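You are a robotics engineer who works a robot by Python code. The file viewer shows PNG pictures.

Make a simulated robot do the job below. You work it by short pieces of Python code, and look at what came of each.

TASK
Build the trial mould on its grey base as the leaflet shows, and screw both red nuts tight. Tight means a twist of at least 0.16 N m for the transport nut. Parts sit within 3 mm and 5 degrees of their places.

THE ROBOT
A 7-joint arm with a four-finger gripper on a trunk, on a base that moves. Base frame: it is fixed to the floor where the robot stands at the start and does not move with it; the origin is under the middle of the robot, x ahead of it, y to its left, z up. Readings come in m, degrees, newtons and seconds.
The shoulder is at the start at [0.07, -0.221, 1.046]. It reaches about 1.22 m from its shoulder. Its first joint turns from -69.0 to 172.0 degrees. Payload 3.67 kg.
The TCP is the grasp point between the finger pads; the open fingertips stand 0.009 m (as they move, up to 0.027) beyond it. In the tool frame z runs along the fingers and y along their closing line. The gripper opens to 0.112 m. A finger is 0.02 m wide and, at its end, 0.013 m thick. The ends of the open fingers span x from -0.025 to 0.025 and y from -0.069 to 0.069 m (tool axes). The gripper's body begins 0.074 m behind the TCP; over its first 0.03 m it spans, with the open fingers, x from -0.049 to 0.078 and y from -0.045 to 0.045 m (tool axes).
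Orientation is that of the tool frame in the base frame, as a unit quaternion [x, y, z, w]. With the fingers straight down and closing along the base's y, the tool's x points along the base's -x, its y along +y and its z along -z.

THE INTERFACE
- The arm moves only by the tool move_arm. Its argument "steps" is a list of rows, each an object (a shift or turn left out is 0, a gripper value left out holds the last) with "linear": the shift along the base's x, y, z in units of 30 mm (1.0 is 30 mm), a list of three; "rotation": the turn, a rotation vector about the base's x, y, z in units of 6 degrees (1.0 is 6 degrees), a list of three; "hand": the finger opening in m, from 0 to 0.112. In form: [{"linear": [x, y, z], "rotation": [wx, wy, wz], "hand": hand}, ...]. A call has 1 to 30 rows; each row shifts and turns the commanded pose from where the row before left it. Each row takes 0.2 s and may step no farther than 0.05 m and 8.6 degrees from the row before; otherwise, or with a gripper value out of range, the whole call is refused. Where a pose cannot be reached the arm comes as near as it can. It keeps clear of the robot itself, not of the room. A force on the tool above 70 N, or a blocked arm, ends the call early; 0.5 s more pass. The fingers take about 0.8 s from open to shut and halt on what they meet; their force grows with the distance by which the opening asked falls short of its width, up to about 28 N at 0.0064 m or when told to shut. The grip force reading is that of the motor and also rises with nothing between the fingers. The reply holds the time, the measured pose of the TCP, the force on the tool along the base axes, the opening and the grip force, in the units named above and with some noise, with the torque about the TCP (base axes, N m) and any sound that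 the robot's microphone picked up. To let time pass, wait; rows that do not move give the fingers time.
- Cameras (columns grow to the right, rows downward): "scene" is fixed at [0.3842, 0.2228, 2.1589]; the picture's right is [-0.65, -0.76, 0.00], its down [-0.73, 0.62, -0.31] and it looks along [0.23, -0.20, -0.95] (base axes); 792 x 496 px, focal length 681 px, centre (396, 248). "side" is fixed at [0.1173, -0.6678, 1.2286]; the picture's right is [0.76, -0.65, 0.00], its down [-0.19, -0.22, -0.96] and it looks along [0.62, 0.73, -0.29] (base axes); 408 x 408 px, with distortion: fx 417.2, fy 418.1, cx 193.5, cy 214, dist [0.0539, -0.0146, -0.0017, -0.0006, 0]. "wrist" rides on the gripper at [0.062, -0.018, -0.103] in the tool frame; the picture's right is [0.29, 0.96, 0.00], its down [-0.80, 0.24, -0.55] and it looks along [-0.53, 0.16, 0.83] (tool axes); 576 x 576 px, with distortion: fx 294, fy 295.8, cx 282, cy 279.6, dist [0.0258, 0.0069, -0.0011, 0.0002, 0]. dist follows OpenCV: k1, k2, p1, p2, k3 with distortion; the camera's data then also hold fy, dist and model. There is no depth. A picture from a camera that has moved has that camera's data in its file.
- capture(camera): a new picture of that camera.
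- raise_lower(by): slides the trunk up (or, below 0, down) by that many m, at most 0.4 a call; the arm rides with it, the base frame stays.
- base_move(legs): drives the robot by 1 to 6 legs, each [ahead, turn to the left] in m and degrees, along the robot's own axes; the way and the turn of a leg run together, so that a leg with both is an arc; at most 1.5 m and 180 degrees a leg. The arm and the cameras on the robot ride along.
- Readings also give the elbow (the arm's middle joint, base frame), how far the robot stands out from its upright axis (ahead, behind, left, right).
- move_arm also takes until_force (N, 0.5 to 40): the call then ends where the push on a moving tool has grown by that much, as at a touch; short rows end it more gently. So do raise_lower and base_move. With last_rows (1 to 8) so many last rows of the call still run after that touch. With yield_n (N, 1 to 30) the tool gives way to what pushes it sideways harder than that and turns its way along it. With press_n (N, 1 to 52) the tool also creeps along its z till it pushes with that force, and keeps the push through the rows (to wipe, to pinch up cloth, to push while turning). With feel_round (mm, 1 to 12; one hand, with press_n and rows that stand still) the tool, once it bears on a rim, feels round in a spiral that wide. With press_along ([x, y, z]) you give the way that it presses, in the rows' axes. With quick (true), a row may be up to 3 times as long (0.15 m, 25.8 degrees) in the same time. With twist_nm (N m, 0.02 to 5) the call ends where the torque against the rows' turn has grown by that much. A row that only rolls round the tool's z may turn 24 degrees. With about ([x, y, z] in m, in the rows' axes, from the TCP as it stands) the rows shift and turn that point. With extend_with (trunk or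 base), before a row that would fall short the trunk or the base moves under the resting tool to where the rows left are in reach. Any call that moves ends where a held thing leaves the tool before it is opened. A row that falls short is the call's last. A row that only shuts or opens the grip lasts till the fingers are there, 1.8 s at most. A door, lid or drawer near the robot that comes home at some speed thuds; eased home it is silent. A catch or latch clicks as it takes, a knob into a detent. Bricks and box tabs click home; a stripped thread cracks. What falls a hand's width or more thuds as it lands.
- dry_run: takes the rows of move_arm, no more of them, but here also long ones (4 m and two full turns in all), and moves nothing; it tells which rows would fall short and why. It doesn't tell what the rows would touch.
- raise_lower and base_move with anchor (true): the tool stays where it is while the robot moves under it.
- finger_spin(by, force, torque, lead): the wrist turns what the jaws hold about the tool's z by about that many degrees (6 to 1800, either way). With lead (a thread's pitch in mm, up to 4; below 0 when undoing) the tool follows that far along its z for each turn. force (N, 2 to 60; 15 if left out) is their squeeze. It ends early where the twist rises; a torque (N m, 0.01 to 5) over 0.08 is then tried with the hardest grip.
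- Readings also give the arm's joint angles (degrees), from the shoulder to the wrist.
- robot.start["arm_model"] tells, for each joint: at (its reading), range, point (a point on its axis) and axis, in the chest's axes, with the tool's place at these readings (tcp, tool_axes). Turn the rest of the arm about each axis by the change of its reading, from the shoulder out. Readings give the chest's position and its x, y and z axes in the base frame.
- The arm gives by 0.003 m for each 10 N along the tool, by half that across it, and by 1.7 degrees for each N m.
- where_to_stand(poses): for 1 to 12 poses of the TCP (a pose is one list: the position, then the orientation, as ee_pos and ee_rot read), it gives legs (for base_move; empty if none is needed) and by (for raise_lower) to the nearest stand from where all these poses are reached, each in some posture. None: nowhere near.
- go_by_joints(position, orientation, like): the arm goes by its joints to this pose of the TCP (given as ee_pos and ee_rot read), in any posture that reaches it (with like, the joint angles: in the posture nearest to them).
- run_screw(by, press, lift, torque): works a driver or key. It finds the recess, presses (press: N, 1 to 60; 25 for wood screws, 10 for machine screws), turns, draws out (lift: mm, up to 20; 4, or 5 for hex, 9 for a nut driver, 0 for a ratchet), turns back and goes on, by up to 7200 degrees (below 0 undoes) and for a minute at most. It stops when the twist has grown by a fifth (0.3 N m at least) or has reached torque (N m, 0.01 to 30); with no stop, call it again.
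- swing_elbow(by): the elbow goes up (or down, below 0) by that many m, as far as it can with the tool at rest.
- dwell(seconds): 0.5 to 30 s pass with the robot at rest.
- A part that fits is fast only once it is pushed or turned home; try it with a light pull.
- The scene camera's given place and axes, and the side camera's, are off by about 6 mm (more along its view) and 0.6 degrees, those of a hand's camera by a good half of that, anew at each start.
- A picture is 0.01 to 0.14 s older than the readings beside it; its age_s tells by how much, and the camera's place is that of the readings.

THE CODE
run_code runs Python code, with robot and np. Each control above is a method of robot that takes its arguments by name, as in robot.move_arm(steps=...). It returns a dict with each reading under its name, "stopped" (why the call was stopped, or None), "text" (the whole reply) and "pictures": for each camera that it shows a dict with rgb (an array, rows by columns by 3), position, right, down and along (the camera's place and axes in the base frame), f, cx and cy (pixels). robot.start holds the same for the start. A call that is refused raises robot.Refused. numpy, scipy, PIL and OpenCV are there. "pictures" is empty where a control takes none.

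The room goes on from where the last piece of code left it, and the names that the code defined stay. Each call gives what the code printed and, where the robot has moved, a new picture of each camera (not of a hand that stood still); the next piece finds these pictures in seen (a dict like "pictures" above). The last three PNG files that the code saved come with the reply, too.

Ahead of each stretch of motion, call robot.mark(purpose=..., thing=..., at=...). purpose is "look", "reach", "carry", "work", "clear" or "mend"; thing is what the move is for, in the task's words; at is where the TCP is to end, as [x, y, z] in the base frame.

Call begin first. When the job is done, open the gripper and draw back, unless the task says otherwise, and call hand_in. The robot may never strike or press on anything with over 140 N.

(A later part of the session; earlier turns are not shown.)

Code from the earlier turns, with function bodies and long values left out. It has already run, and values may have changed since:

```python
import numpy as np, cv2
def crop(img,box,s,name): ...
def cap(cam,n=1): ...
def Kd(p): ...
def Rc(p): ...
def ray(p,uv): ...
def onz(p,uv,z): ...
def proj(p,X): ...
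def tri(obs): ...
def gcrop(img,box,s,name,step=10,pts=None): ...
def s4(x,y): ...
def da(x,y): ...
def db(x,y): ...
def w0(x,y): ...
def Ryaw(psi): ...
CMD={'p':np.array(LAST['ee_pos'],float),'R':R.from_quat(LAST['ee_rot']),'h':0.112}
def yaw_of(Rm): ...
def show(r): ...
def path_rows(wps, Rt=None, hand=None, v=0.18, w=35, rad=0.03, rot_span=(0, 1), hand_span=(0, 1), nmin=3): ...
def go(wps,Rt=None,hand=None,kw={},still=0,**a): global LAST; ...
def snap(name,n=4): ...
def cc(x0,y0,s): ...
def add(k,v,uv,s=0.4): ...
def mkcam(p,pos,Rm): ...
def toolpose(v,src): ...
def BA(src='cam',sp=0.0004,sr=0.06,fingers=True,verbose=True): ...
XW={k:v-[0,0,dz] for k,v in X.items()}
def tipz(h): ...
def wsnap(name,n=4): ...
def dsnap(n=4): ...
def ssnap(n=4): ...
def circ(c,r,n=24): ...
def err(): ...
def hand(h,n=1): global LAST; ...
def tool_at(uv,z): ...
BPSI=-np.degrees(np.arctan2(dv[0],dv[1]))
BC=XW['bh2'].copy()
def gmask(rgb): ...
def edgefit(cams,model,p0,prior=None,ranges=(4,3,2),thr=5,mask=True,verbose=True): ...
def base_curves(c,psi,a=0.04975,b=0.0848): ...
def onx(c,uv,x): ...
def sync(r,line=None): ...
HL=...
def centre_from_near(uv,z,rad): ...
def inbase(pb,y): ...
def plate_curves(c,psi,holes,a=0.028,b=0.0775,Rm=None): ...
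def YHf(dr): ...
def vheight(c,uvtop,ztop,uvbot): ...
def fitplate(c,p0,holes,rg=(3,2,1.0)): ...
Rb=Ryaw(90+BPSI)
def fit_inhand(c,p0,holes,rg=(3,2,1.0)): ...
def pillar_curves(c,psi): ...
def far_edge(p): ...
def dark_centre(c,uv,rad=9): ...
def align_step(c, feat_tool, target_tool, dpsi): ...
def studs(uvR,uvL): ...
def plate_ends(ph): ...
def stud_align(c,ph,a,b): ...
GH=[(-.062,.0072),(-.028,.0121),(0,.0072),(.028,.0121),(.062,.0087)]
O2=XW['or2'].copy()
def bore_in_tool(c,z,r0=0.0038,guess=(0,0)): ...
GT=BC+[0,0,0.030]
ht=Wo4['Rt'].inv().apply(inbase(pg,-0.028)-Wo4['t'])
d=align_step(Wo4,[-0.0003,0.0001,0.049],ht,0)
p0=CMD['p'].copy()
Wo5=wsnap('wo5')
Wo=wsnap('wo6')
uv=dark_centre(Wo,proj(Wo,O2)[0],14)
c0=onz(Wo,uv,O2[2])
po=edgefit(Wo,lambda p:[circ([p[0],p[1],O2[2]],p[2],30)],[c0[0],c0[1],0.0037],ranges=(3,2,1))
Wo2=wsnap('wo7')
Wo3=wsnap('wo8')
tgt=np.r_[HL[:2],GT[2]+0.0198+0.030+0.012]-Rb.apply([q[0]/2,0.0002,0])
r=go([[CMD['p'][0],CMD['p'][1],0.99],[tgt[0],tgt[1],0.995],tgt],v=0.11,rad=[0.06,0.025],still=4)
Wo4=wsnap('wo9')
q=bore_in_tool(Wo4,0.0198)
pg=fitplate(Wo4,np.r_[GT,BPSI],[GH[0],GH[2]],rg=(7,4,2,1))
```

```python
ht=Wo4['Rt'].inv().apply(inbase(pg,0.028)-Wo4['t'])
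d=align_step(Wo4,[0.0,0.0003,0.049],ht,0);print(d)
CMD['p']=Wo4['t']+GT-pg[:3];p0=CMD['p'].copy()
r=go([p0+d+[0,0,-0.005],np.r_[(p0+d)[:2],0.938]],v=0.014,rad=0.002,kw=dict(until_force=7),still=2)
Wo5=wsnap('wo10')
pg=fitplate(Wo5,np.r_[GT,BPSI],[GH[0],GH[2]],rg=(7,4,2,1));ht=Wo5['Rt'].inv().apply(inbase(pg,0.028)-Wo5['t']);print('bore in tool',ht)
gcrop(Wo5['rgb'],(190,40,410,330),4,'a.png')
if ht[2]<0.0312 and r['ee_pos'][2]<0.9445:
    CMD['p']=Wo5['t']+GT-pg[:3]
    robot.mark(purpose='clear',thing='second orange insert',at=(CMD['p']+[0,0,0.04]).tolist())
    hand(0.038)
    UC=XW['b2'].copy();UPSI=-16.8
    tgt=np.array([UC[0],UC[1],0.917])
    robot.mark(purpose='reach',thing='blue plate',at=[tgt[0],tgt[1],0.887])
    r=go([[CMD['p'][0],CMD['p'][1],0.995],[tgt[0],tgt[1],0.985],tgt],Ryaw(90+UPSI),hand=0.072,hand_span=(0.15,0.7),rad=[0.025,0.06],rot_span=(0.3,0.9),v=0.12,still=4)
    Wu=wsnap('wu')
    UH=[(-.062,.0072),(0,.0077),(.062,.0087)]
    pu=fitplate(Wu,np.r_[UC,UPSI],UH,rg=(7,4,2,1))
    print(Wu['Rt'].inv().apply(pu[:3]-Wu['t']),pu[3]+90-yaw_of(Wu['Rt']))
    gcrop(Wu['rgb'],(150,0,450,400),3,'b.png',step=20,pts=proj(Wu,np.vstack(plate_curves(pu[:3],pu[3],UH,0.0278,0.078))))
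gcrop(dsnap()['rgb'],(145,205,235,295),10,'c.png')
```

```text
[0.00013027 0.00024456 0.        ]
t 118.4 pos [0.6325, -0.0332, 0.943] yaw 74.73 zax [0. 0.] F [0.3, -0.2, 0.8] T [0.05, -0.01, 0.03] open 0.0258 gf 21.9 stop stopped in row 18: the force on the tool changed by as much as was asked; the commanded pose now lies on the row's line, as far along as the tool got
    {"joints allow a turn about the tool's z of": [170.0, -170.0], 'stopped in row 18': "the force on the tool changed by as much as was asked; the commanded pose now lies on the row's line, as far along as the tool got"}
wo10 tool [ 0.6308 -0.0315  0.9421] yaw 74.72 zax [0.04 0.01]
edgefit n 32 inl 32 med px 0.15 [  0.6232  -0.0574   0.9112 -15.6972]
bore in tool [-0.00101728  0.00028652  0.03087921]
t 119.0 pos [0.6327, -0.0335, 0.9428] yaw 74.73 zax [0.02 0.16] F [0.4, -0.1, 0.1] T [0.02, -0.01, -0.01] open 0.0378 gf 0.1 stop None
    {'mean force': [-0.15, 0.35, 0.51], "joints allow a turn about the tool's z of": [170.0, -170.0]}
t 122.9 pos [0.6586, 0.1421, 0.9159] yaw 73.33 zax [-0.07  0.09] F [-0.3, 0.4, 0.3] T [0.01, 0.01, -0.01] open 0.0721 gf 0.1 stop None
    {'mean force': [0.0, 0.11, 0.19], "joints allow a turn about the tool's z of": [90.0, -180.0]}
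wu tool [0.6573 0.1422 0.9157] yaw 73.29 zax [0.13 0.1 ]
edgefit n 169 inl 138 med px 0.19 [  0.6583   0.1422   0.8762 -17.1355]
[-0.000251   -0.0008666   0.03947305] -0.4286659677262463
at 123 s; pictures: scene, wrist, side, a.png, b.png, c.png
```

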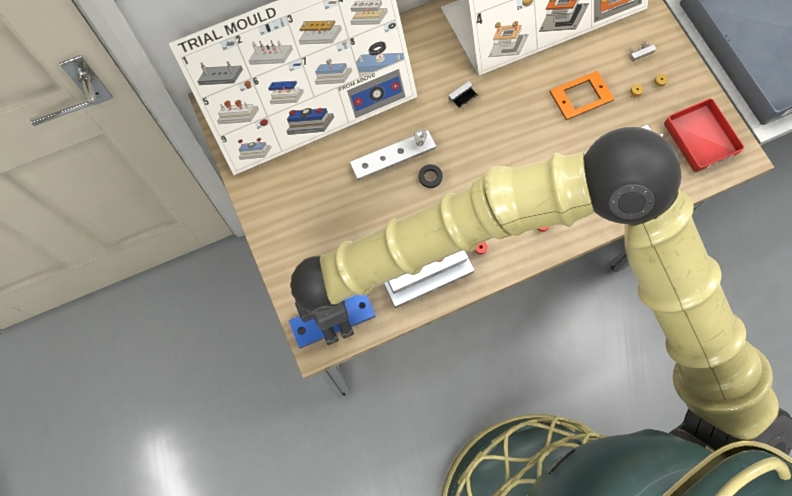

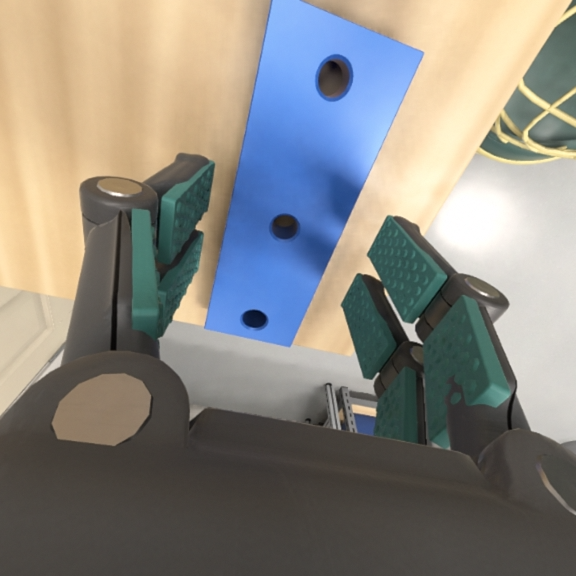

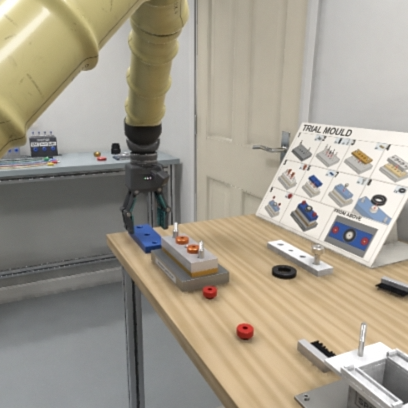

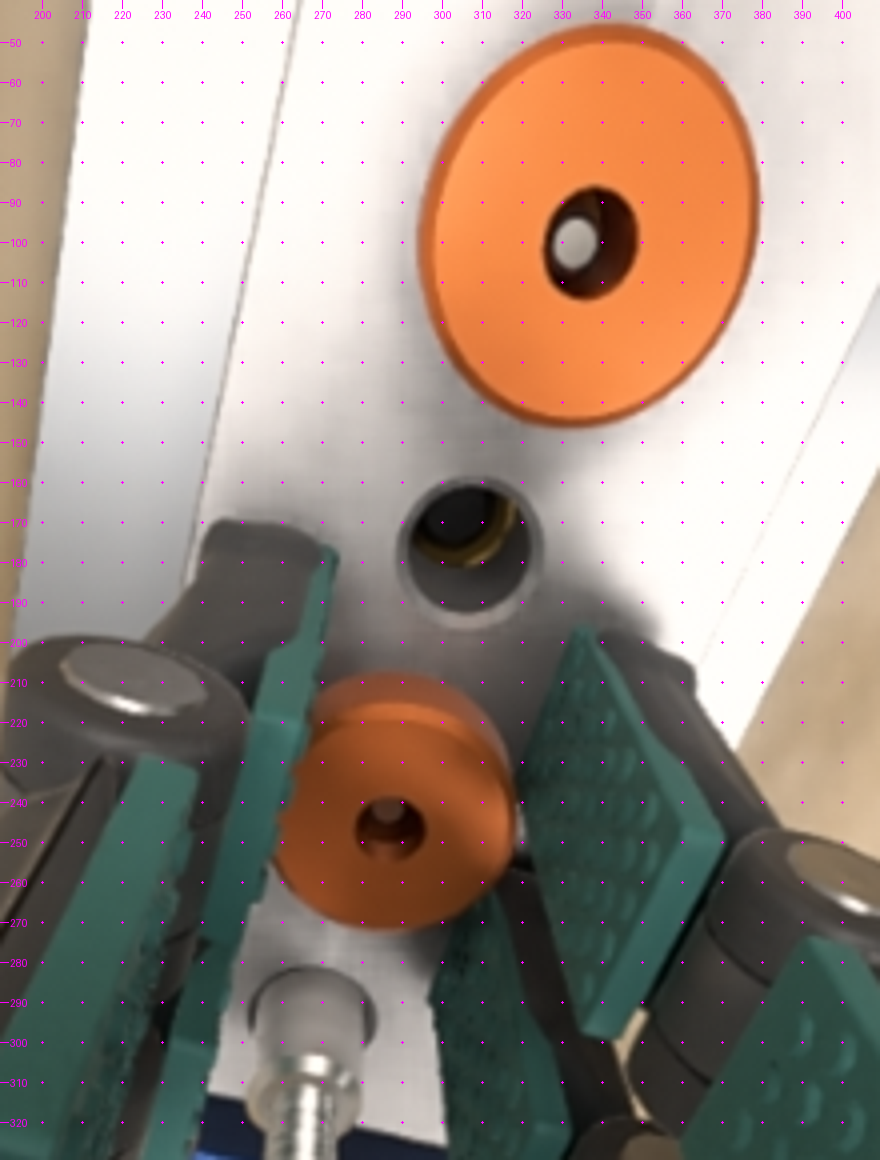

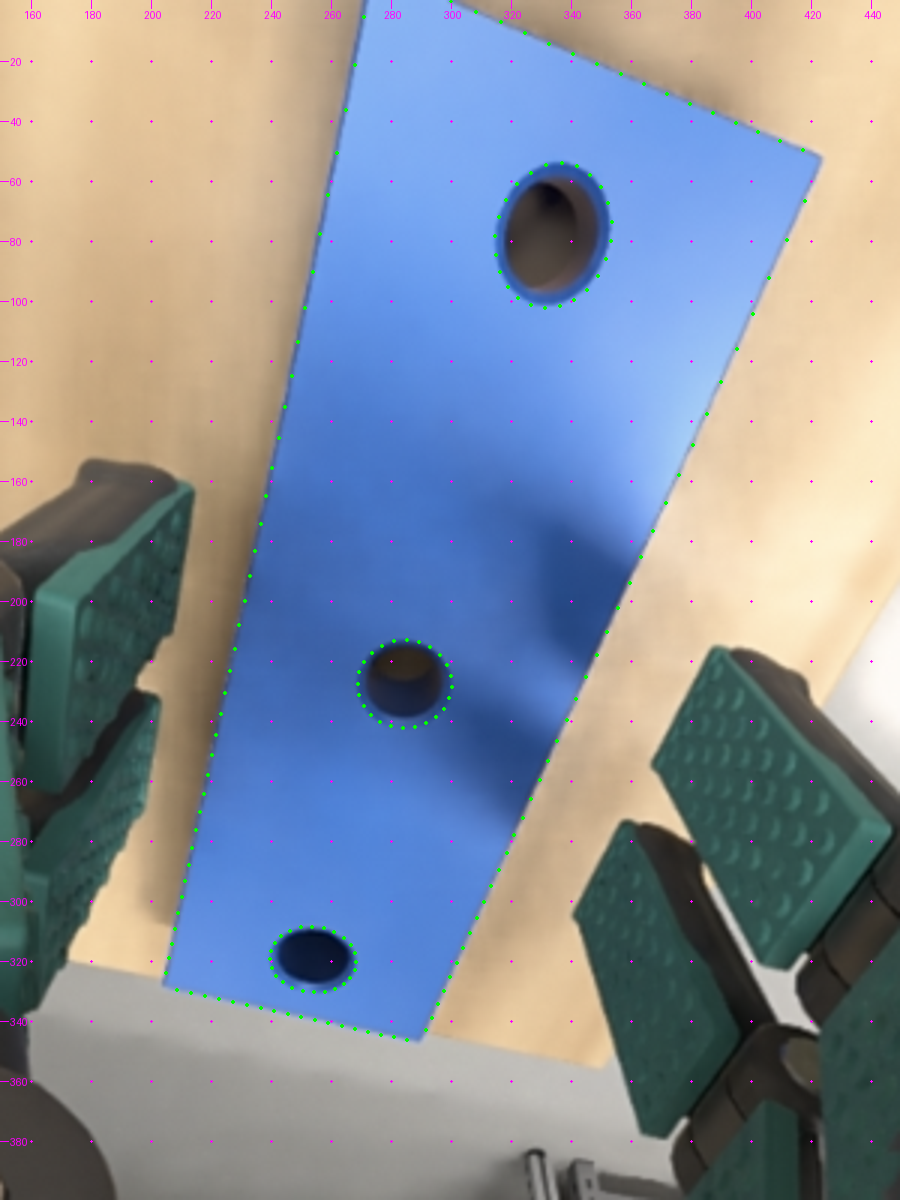

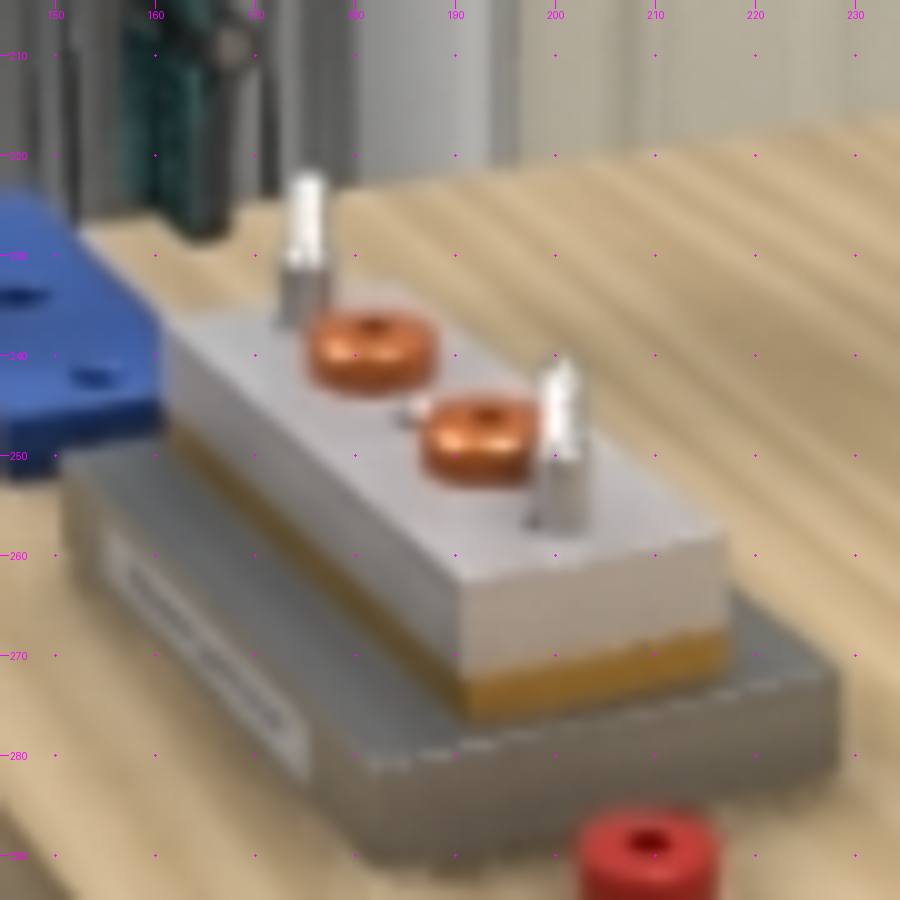

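```python
CMD['p']=Wu['t']+UC-pu[:3]
tgt=UC+[0,0,0.012]
r=go([tgt+[0,0,0.016],tgt],Ryaw(yaw_of(CMD['R'])-0.4),hand=0.066,hand_span=(0,0.4),v=0.035,rad=0.006,still=3)
Wu2=wsnap('wu2');ph=fit_inhand(Wu2,[0,0,0.012,0,0,0],UH,rg=(7,4,2,1,1))
assert np.linalg.norm(ph[:2])<0.003
r=hand(0.0)
Wu3=wsnap('wu3');ph=fit_inhand(Wu3,ph,UH,rg=(5,3,2,1,1))
assert 0.053<r['opening']<0.058
tgt=np.array([BC[0],BC[1],0.984])-np.r_[Rb.apply(ph[:3])[:2],0]
robot.mark(purpose='carry',thing='blue plate',at=[tgt[0],tgt[1],0.942])
r=go([[CMD['p'][0],CMD['p'][1],1.005],[tgt[0],tgt[1],1.005],tgt],Ryaw(90+BPSI-0.1),v=0.11,rad=[0.05,0.03],rot_span=(0.2,0.9),still=4)
Wu4=wsnap('wu4');ph=fit_inhand(Wu4,ph,UH,rg=(5,3,2,1,1))
gcrop(Wu4['rgb'],(305,40,385,120),12,'a.png',pts=proj(Wu4,np.vstack(pillar_curves(BC,BPSI))))
gcrop(dsnap()['rgb'],(140,185,250,295),9,'b.png')
```

```text
t 124.8 pos [0.6598, 0.1411, 0.8885] yaw 72.75 zax [0.02 0.16] F [0.4, 0.7, -0.1] T [0.01, 0.0, 0.02] open 0.066 gf 0.0 stop None
    {'mean force': [-0.01, -0.09, 0.11], "joints allow a turn about the tool's z of": [90.0, -180.0]}
wu2 tool [0.6592 0.1429 0.8869] yaw 72.92 zax [-0.04  0.14]
edgefit n 137 inl 117 med px 0.19 [ 2.000e-04 -1.000e-04  1.140e-02  1.924e-01  4.803e-01 -2.435e-01]
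t 126.6 pos [0.6598, 0.1414, 0.8884] yaw 72.75 zax [0.18 0.14] F [0.7, 0.1, -0.3] T [-0.11, 0.08, 0.03] open 0.0561 gf 27.8 stop None
    {'mean force': [-0.17, 0.09, 0.08], "joints allow a turn about the tool's z of": [90.0, -180.0]}
wu3 tool [0.6592 0.1432 0.8868] yaw 72.94 zax [0.08 0.11]
edgefit n 137 inl 108 med px 0.20 [ 3.000e-04  2.000e-04  1.150e-02  2.324e-01  2.596e-01 -4.210e-02]
t 131.3 pos [0.6247, -0.0581, 0.9857] yaw 74.15 zax [-0.09 -0.07] F [0.2, -0.9, -3.2] T [-0.01, -0.02, 0.05] open 0.0561 gf 27.9 stop None
    {'mean force': [-0.03, 0.2, -3.59], "joints allow a turn about the tool's z of": [180.0, -170.0]}
wu4 tool [ 0.6253 -0.0574  0.9848] yaw 74.30 zax [0.03 0.07]
edgefit n 134 inl 121 med px 0.11 [ 2.000e-04 -0.000e+00  1.140e-02 -1.263e-01  4.359e-01 -1.124e-01]
at 131 s; pictures: scene, wrist, side, a.png, b.png
```

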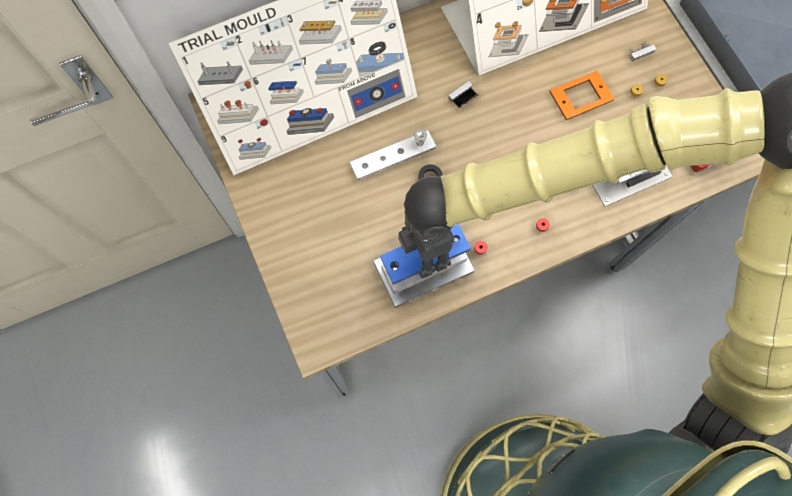

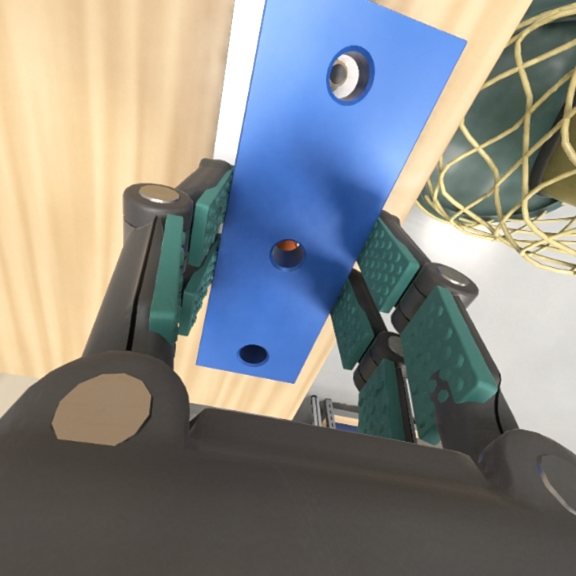

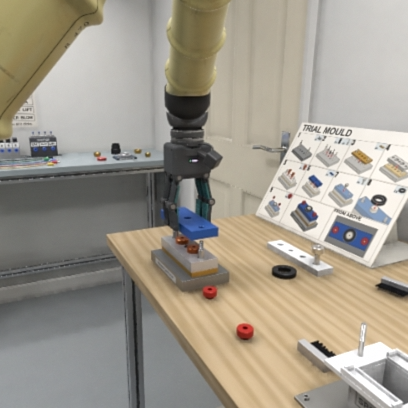

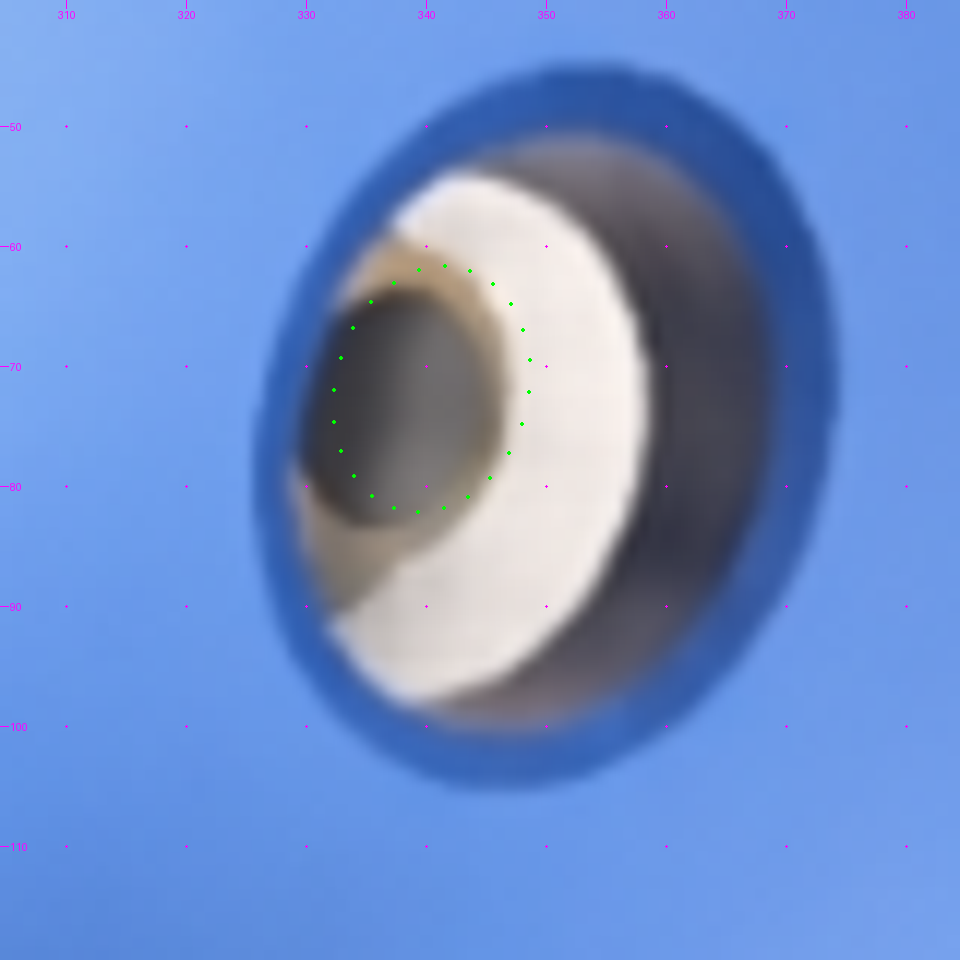

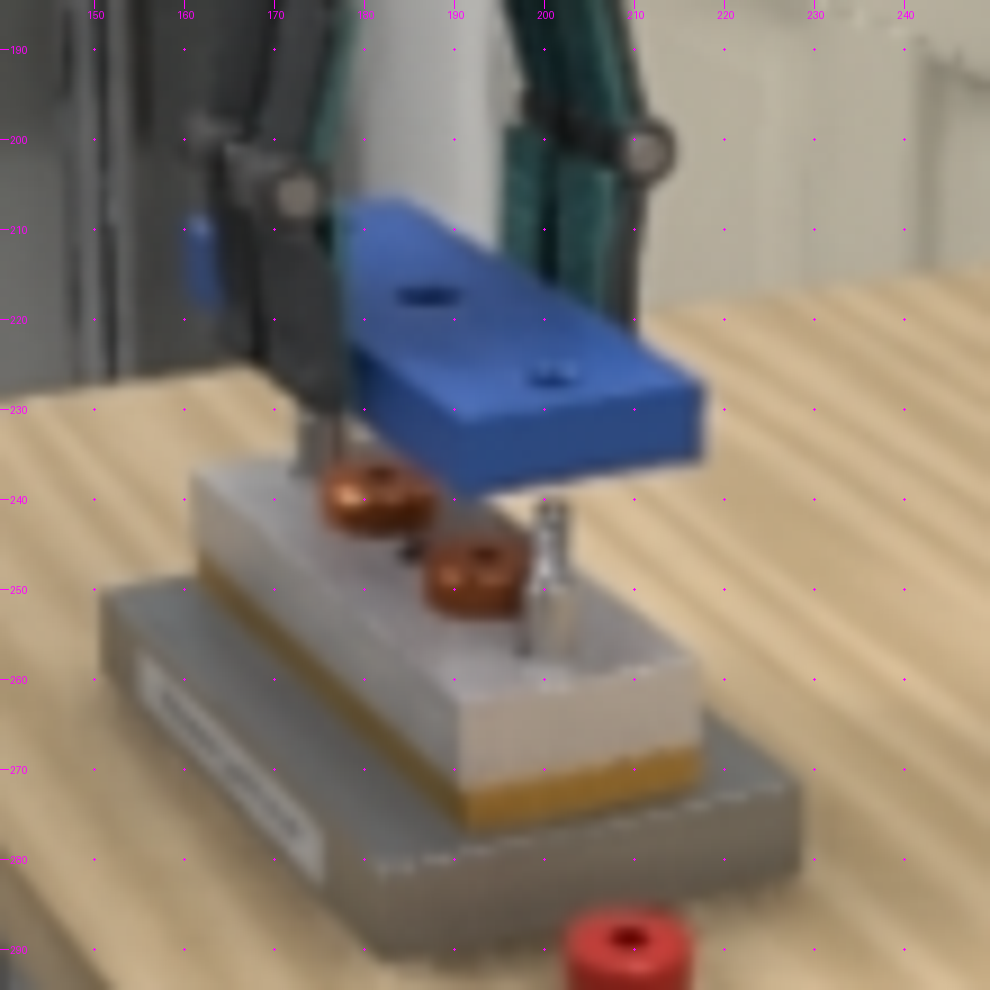

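```python
f=cc(305,40,12)
zt=Wu4['t'][2]-(BC[2]+0.0627)
pt=tool_at(f(385,408),zt);hole=plate_ends(ph)[0]+[0,0,0.018];print('pillar',pt,'hole',hole)
pe=edgefit(Wu4,far_edge,[0.0012,BPSI]);dpsi=pe[1]+90-yaw_of(Wu4['Rt'])+ph[5];print('yaw err',dpsi)
assert abs(dpsi)<0.7
d=align_step(Wu4,hole,pt,dpsi);print(d);assert np.linalg.norm(d)<0.002
CMD['p'][2]=0.985;p0=CMD['p'].copy()
r=go([p0+d+[0,0,-0.004],np.r_[(p0+d)[:2],0.961]],Ryaw(yaw_of(CMD['R'])+dpsi*0.6),v=0.02,rad=0.002,rot_span=(0,0.4),kw=dict(until_force=6),still=3)
Wu5=wsnap('wu5')
gcrop(Wu5['rgb'],(305,40,385,120),12,'a.png',pts=proj(Wu5,np.vstack(pillar_curves(BC,BPSI))))
pe=edgefit(Wu5,far_edge,[0.001,BPSI]);dpsi=pe[1]+90-yaw_of(Wu5['Rt'])+ph[5];print('yaw err',dpsi)
```

```text
pillar [ 6.35668221e-02 -1.23850371e-05  3.97551950e-02] hole [ 0.06224184 -0.00014253  0.02890704]
edgefit n 30 inl 30 med px 0.09 [ 1.30000e-03 -1.54232e+01]
yaw err 0.16703230713602857
[-0.00065314 -0.001179    0.        ]
t 133.7 pos [0.625, -0.0593, 0.9615] yaw 74.73 zax [0.02 0.16] F [-0.3, 0.0, -3.9] T [0.0, 0.01, -0.02] open 0.0561 gf 27.8 stop None
    {'mean force': [-0.04, -0.01, -3.55], "joints allow a turn about the tool's z of": [180.0, -170.0]}
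wu5 tool [ 0.6235 -0.0582  0.9598] yaw 74.82 zax [-0.12  0.07]
edgefit n 26 inl 26 med px 0.10 [-1.00000e-03 -1.52942e+01]
yaw err -0.22220268240797914
at 134 s; pictures: scene, wrist, side, a.png
```

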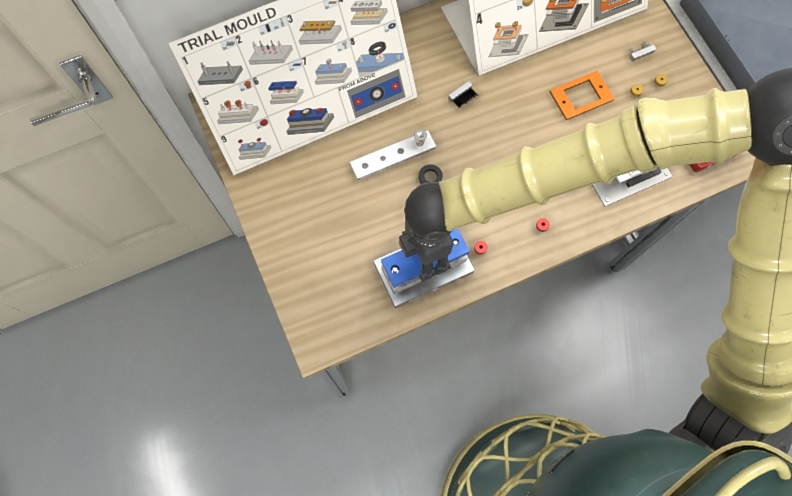

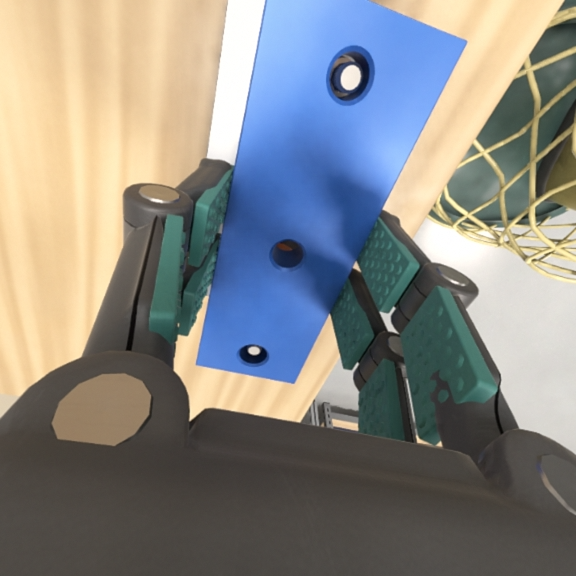

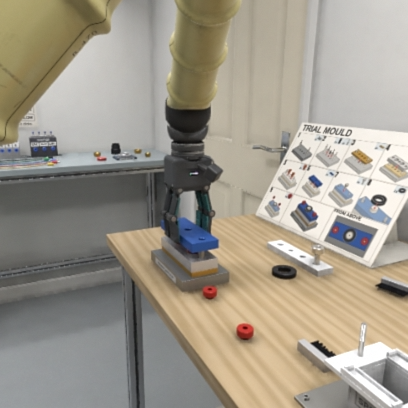

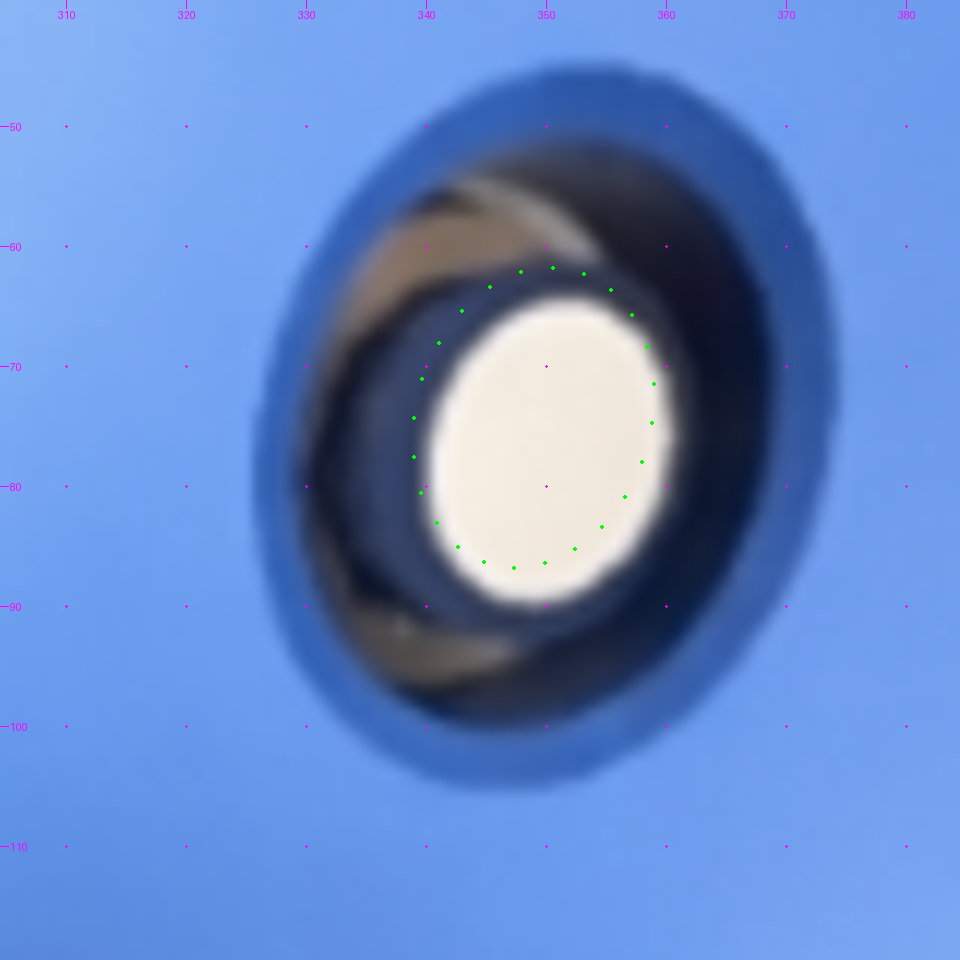

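```python
def bright_centre(c,uv,rad=9):
    u,v=int(round(uv[0])),int(round(uv[1]));a=c['rgb'][v-rad:v+rad+1,u-rad:u+rad+1,0].astype(float)
    w=np.clip((a-(np.percentile(a,20)+a.max())/2)/40+0.5,0,1);yy,xx=np.mgrid[-rad:rad+1,-rad:rad+1];return np.array([u+(w*xx).sum()/w.sum(),v+(w*yy).sum()/w.sum()])
uL=bright_centre(Wu5,(254,350),8);print(uL)
a,b=studs(f(549,450),uL)
d,dpsi=stud_align(Wu5,ph,a,b)
assert np.linalg.norm(d)<0.002 and abs(dpsi)<0.6
p0=CMD['p'].copy()
r=go([p0+d*0.9+[0,0,-0.001],np.r_[(p0+d*0.9)[:2],0.937]],Ryaw(yaw_of(CMD['R'])+dpsi*0.5),v=0.012,rad=0.0005,rot_span=(0,0.07),kw=dict(until_force=10),still=2)
Wu6=wsnap('wu6')
gcrop(Wu6['rgb'],(305,40,400,125),10,'a.png')
gcrop(Wu6['rgb'],(215,330,290,400),12,'b.png')
gcrop(dsnap()['rgb'],(140,185,250,295),9,'c.png')
```

```text
[253.63468296 350.21940413]
R [0.0004 0.001  0.0041] L [0.0004 0.0003 0.0032]
dpsi -0.3156120990063756 d [-0.00072202 -0.00018395  0.        ]
t 137.1 pos [0.6243, -0.0597, 0.9436] yaw 74.73 zax [0.02 0.16] F [-0.3, 0.7, -1.4] T [-0.12, -0.04, 0.0] open 0.0561 gf 27.8 stop stopped in row 14: the force on the tool changed by as much as was asked; the commanded pose now lies on the row's line, as far along as the tool got
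    {"joints allow a turn about the tool's z of": [180.0, -170.0], 'stopped in row 14': "the force on the tool changed by as much as was asked; the commanded pose now lies on the row's line, as far along as the tool got"}
wu6 tool [ 0.624  -0.0592  0.9407] yaw 74.82 zax [-0.02 -0.06]
at 137 s; pictures: scene, wrist, side, a.png, b.png, c.png
```

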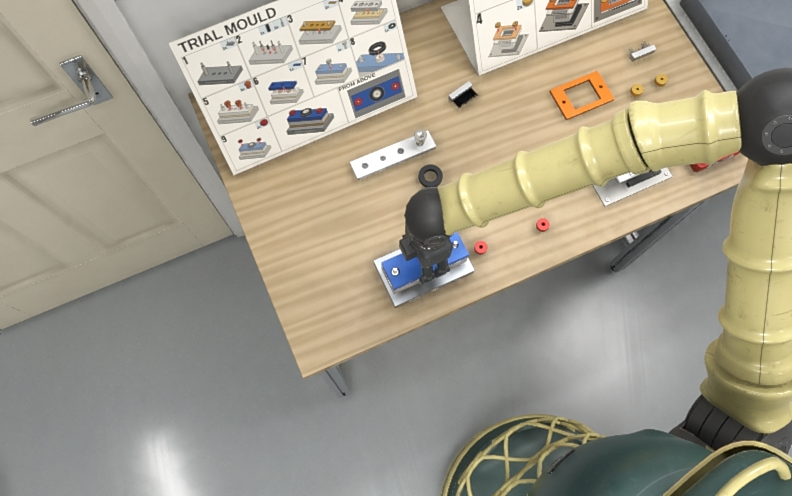

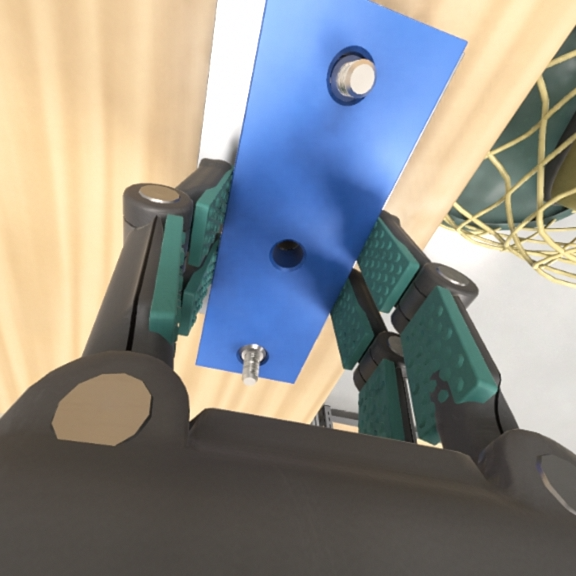

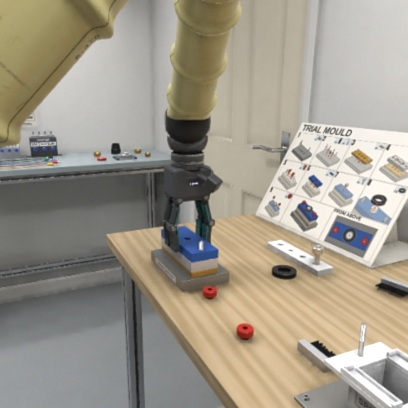

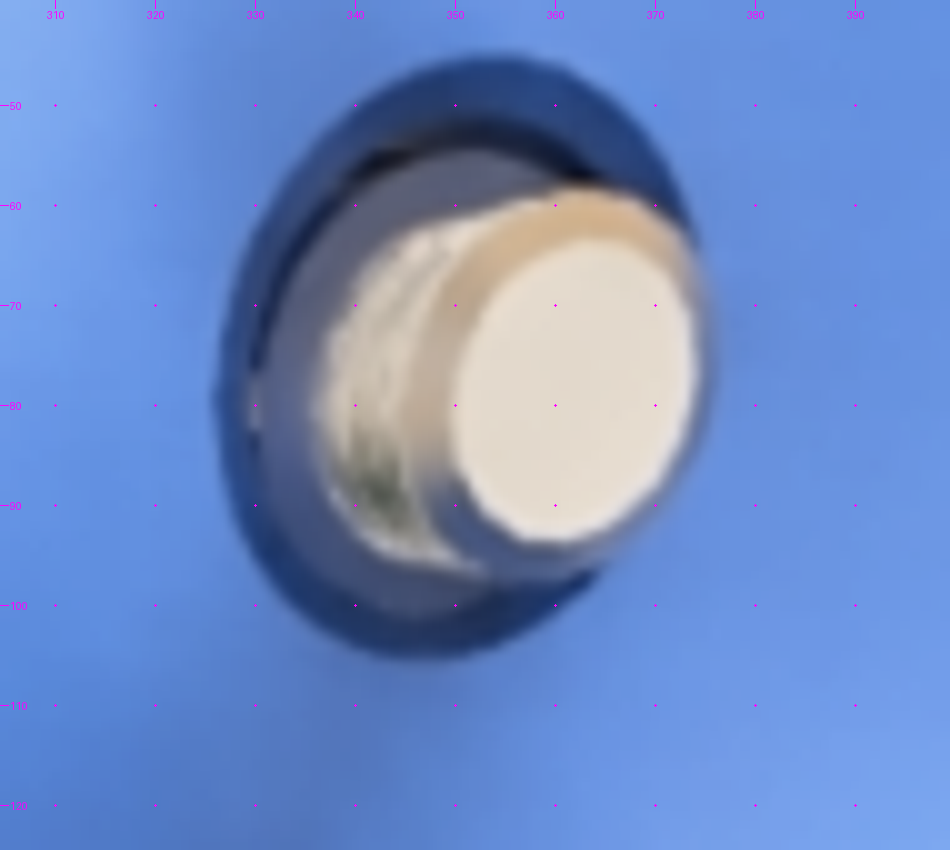

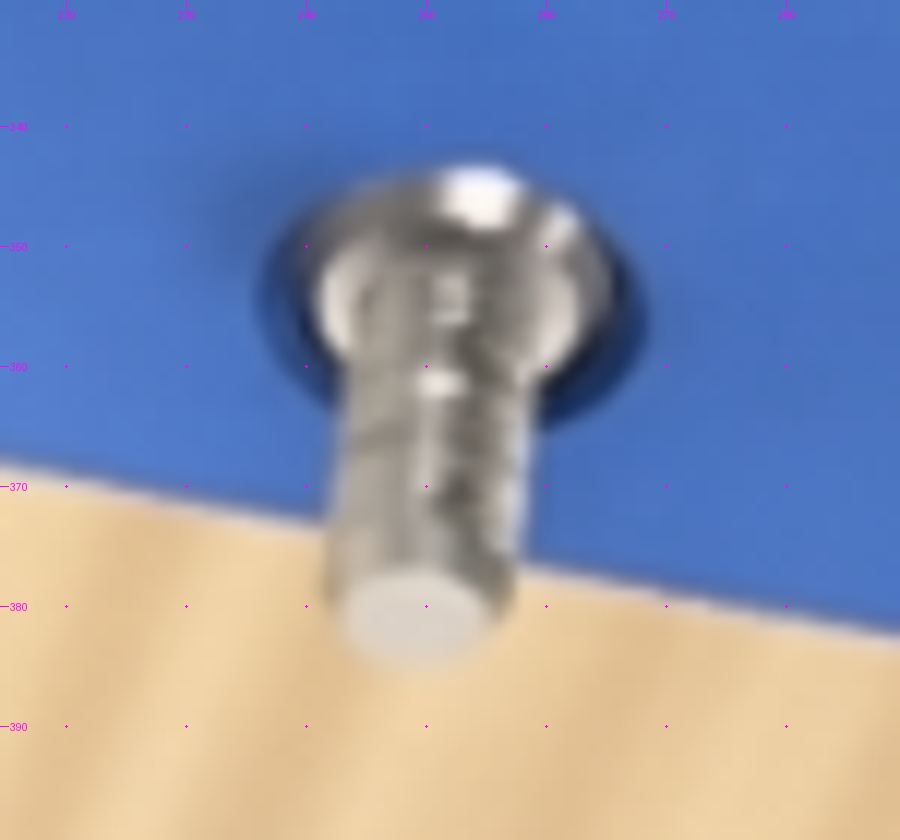

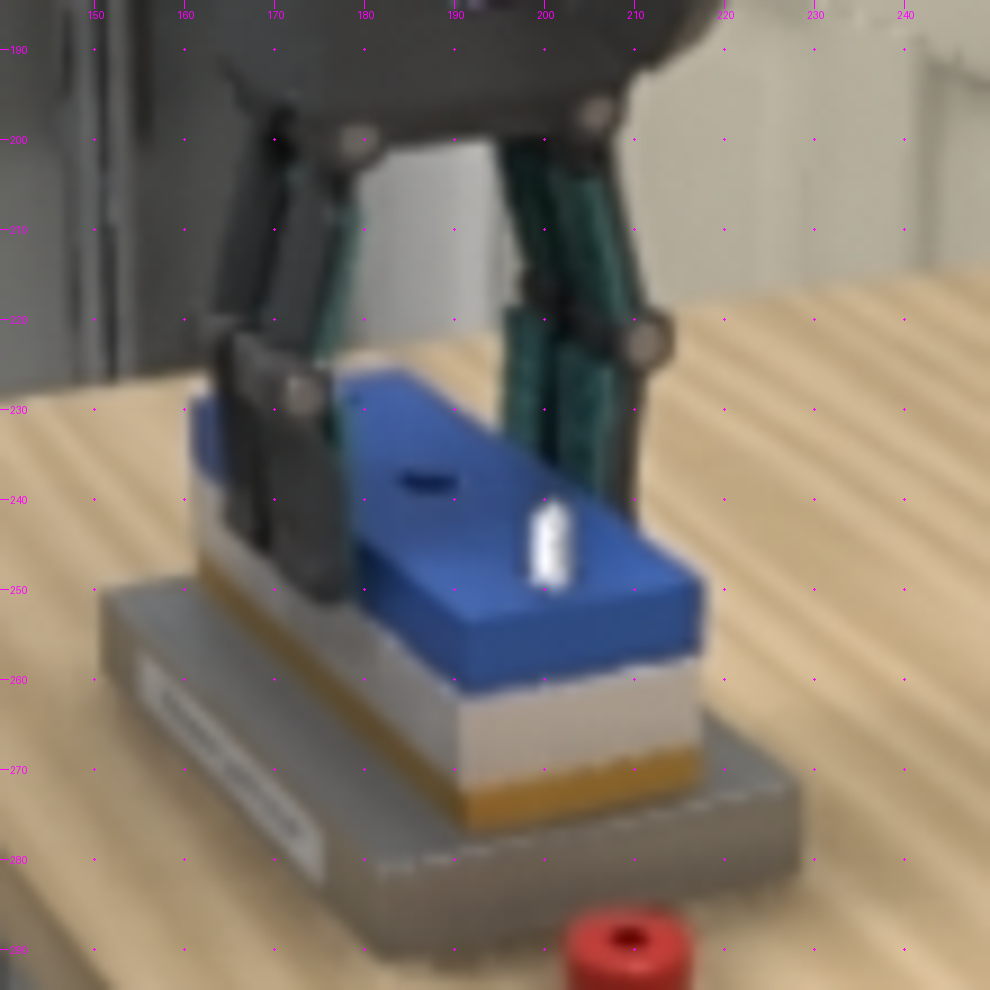

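```python
a,b=studs(cc(305,40,10)(575,391),cc(215,330,12)(414,619));print(a,b,plate_ends(ph))
UT=BC+[0,0,0.048]
CMD['p']=UT-Rb.apply(ph[:3])+[0,0,0.0005]
robot.mark(purpose='clear',thing='blue plate',at=(CMD['p']+[0,0,0.04]).tolist())
hand(0.068)
SP=XW['spruetop'].copy()
tgt=np.array([SP[0],SP[1],0.953])
robot.mark(purpose='reach',thing='steel sprue bush',at=[tgt[0],tgt[1],0.93])
r=go([[CMD['p'][0],CMD['p'][1],0.995],[tgt[0],tgt[1],0.995],tgt],hand=0.038,rad=[0.02,0.05],hand_span=(0.3,0.8),v=0.14,still=4)
Ws=wsnap('ws1')
gcrop(Ws['rgb'],(210,150,390,310),6,'a.png',pts=proj(Ws,np.r_[circ(SP,0.0125),circ(SP,0.007)]))
Dn=dsnap();gcrop(Dn['rgb'],(280,215,350,285),12,'b.png',pts=proj(Dn,np.r_[circ(SP-[0,0,0.012],0.013,12),circ(SP,0.013,12)]))
gcrop(Dn['rgb'],(145,205,235,295),10,'c.png')
```

```text
[ 0.06204563  0.00038423 -0.00407288] [-0.06195329 -0.00013358 -0.00407288] (array([ 0.06224184, -0.00014253,  0.01090704]), array([-0.06175433,  0.00010179,  0.01185022]))
t 137.7 pos [0.6243, -0.06, 0.9432] yaw 74.47 zax [0.09 0.07] F [0.0, 0.3, -1.9] T [0.02, 0.02, 0.0] open 0.068 gf 0.1 stop None
    {'mean force': [0.0, -0.09, -0.82], "joints allow a turn about the tool's z of": [180.0, -170.0]}
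t 141.8 pos [0.8295, -0.2284, 0.9523] yaw 74.56 zax [0. 0.] F [0.9, -0.1, 0.1] T [-0.01, 0.0, 0.03] open 0.0383 gf 0.1 stop None
    {'mean force': [-0.15, 0.36, -0.2], "joints allow a turn about the tool's z of": [260.0, -140.0]}
ws1 tool [ 0.8301 -0.2277  0.951 ] yaw 74.65 zax [-0.07  0.11]
at 142 s; pictures: scene, wrist, side, a.png, b.png, c.png
```

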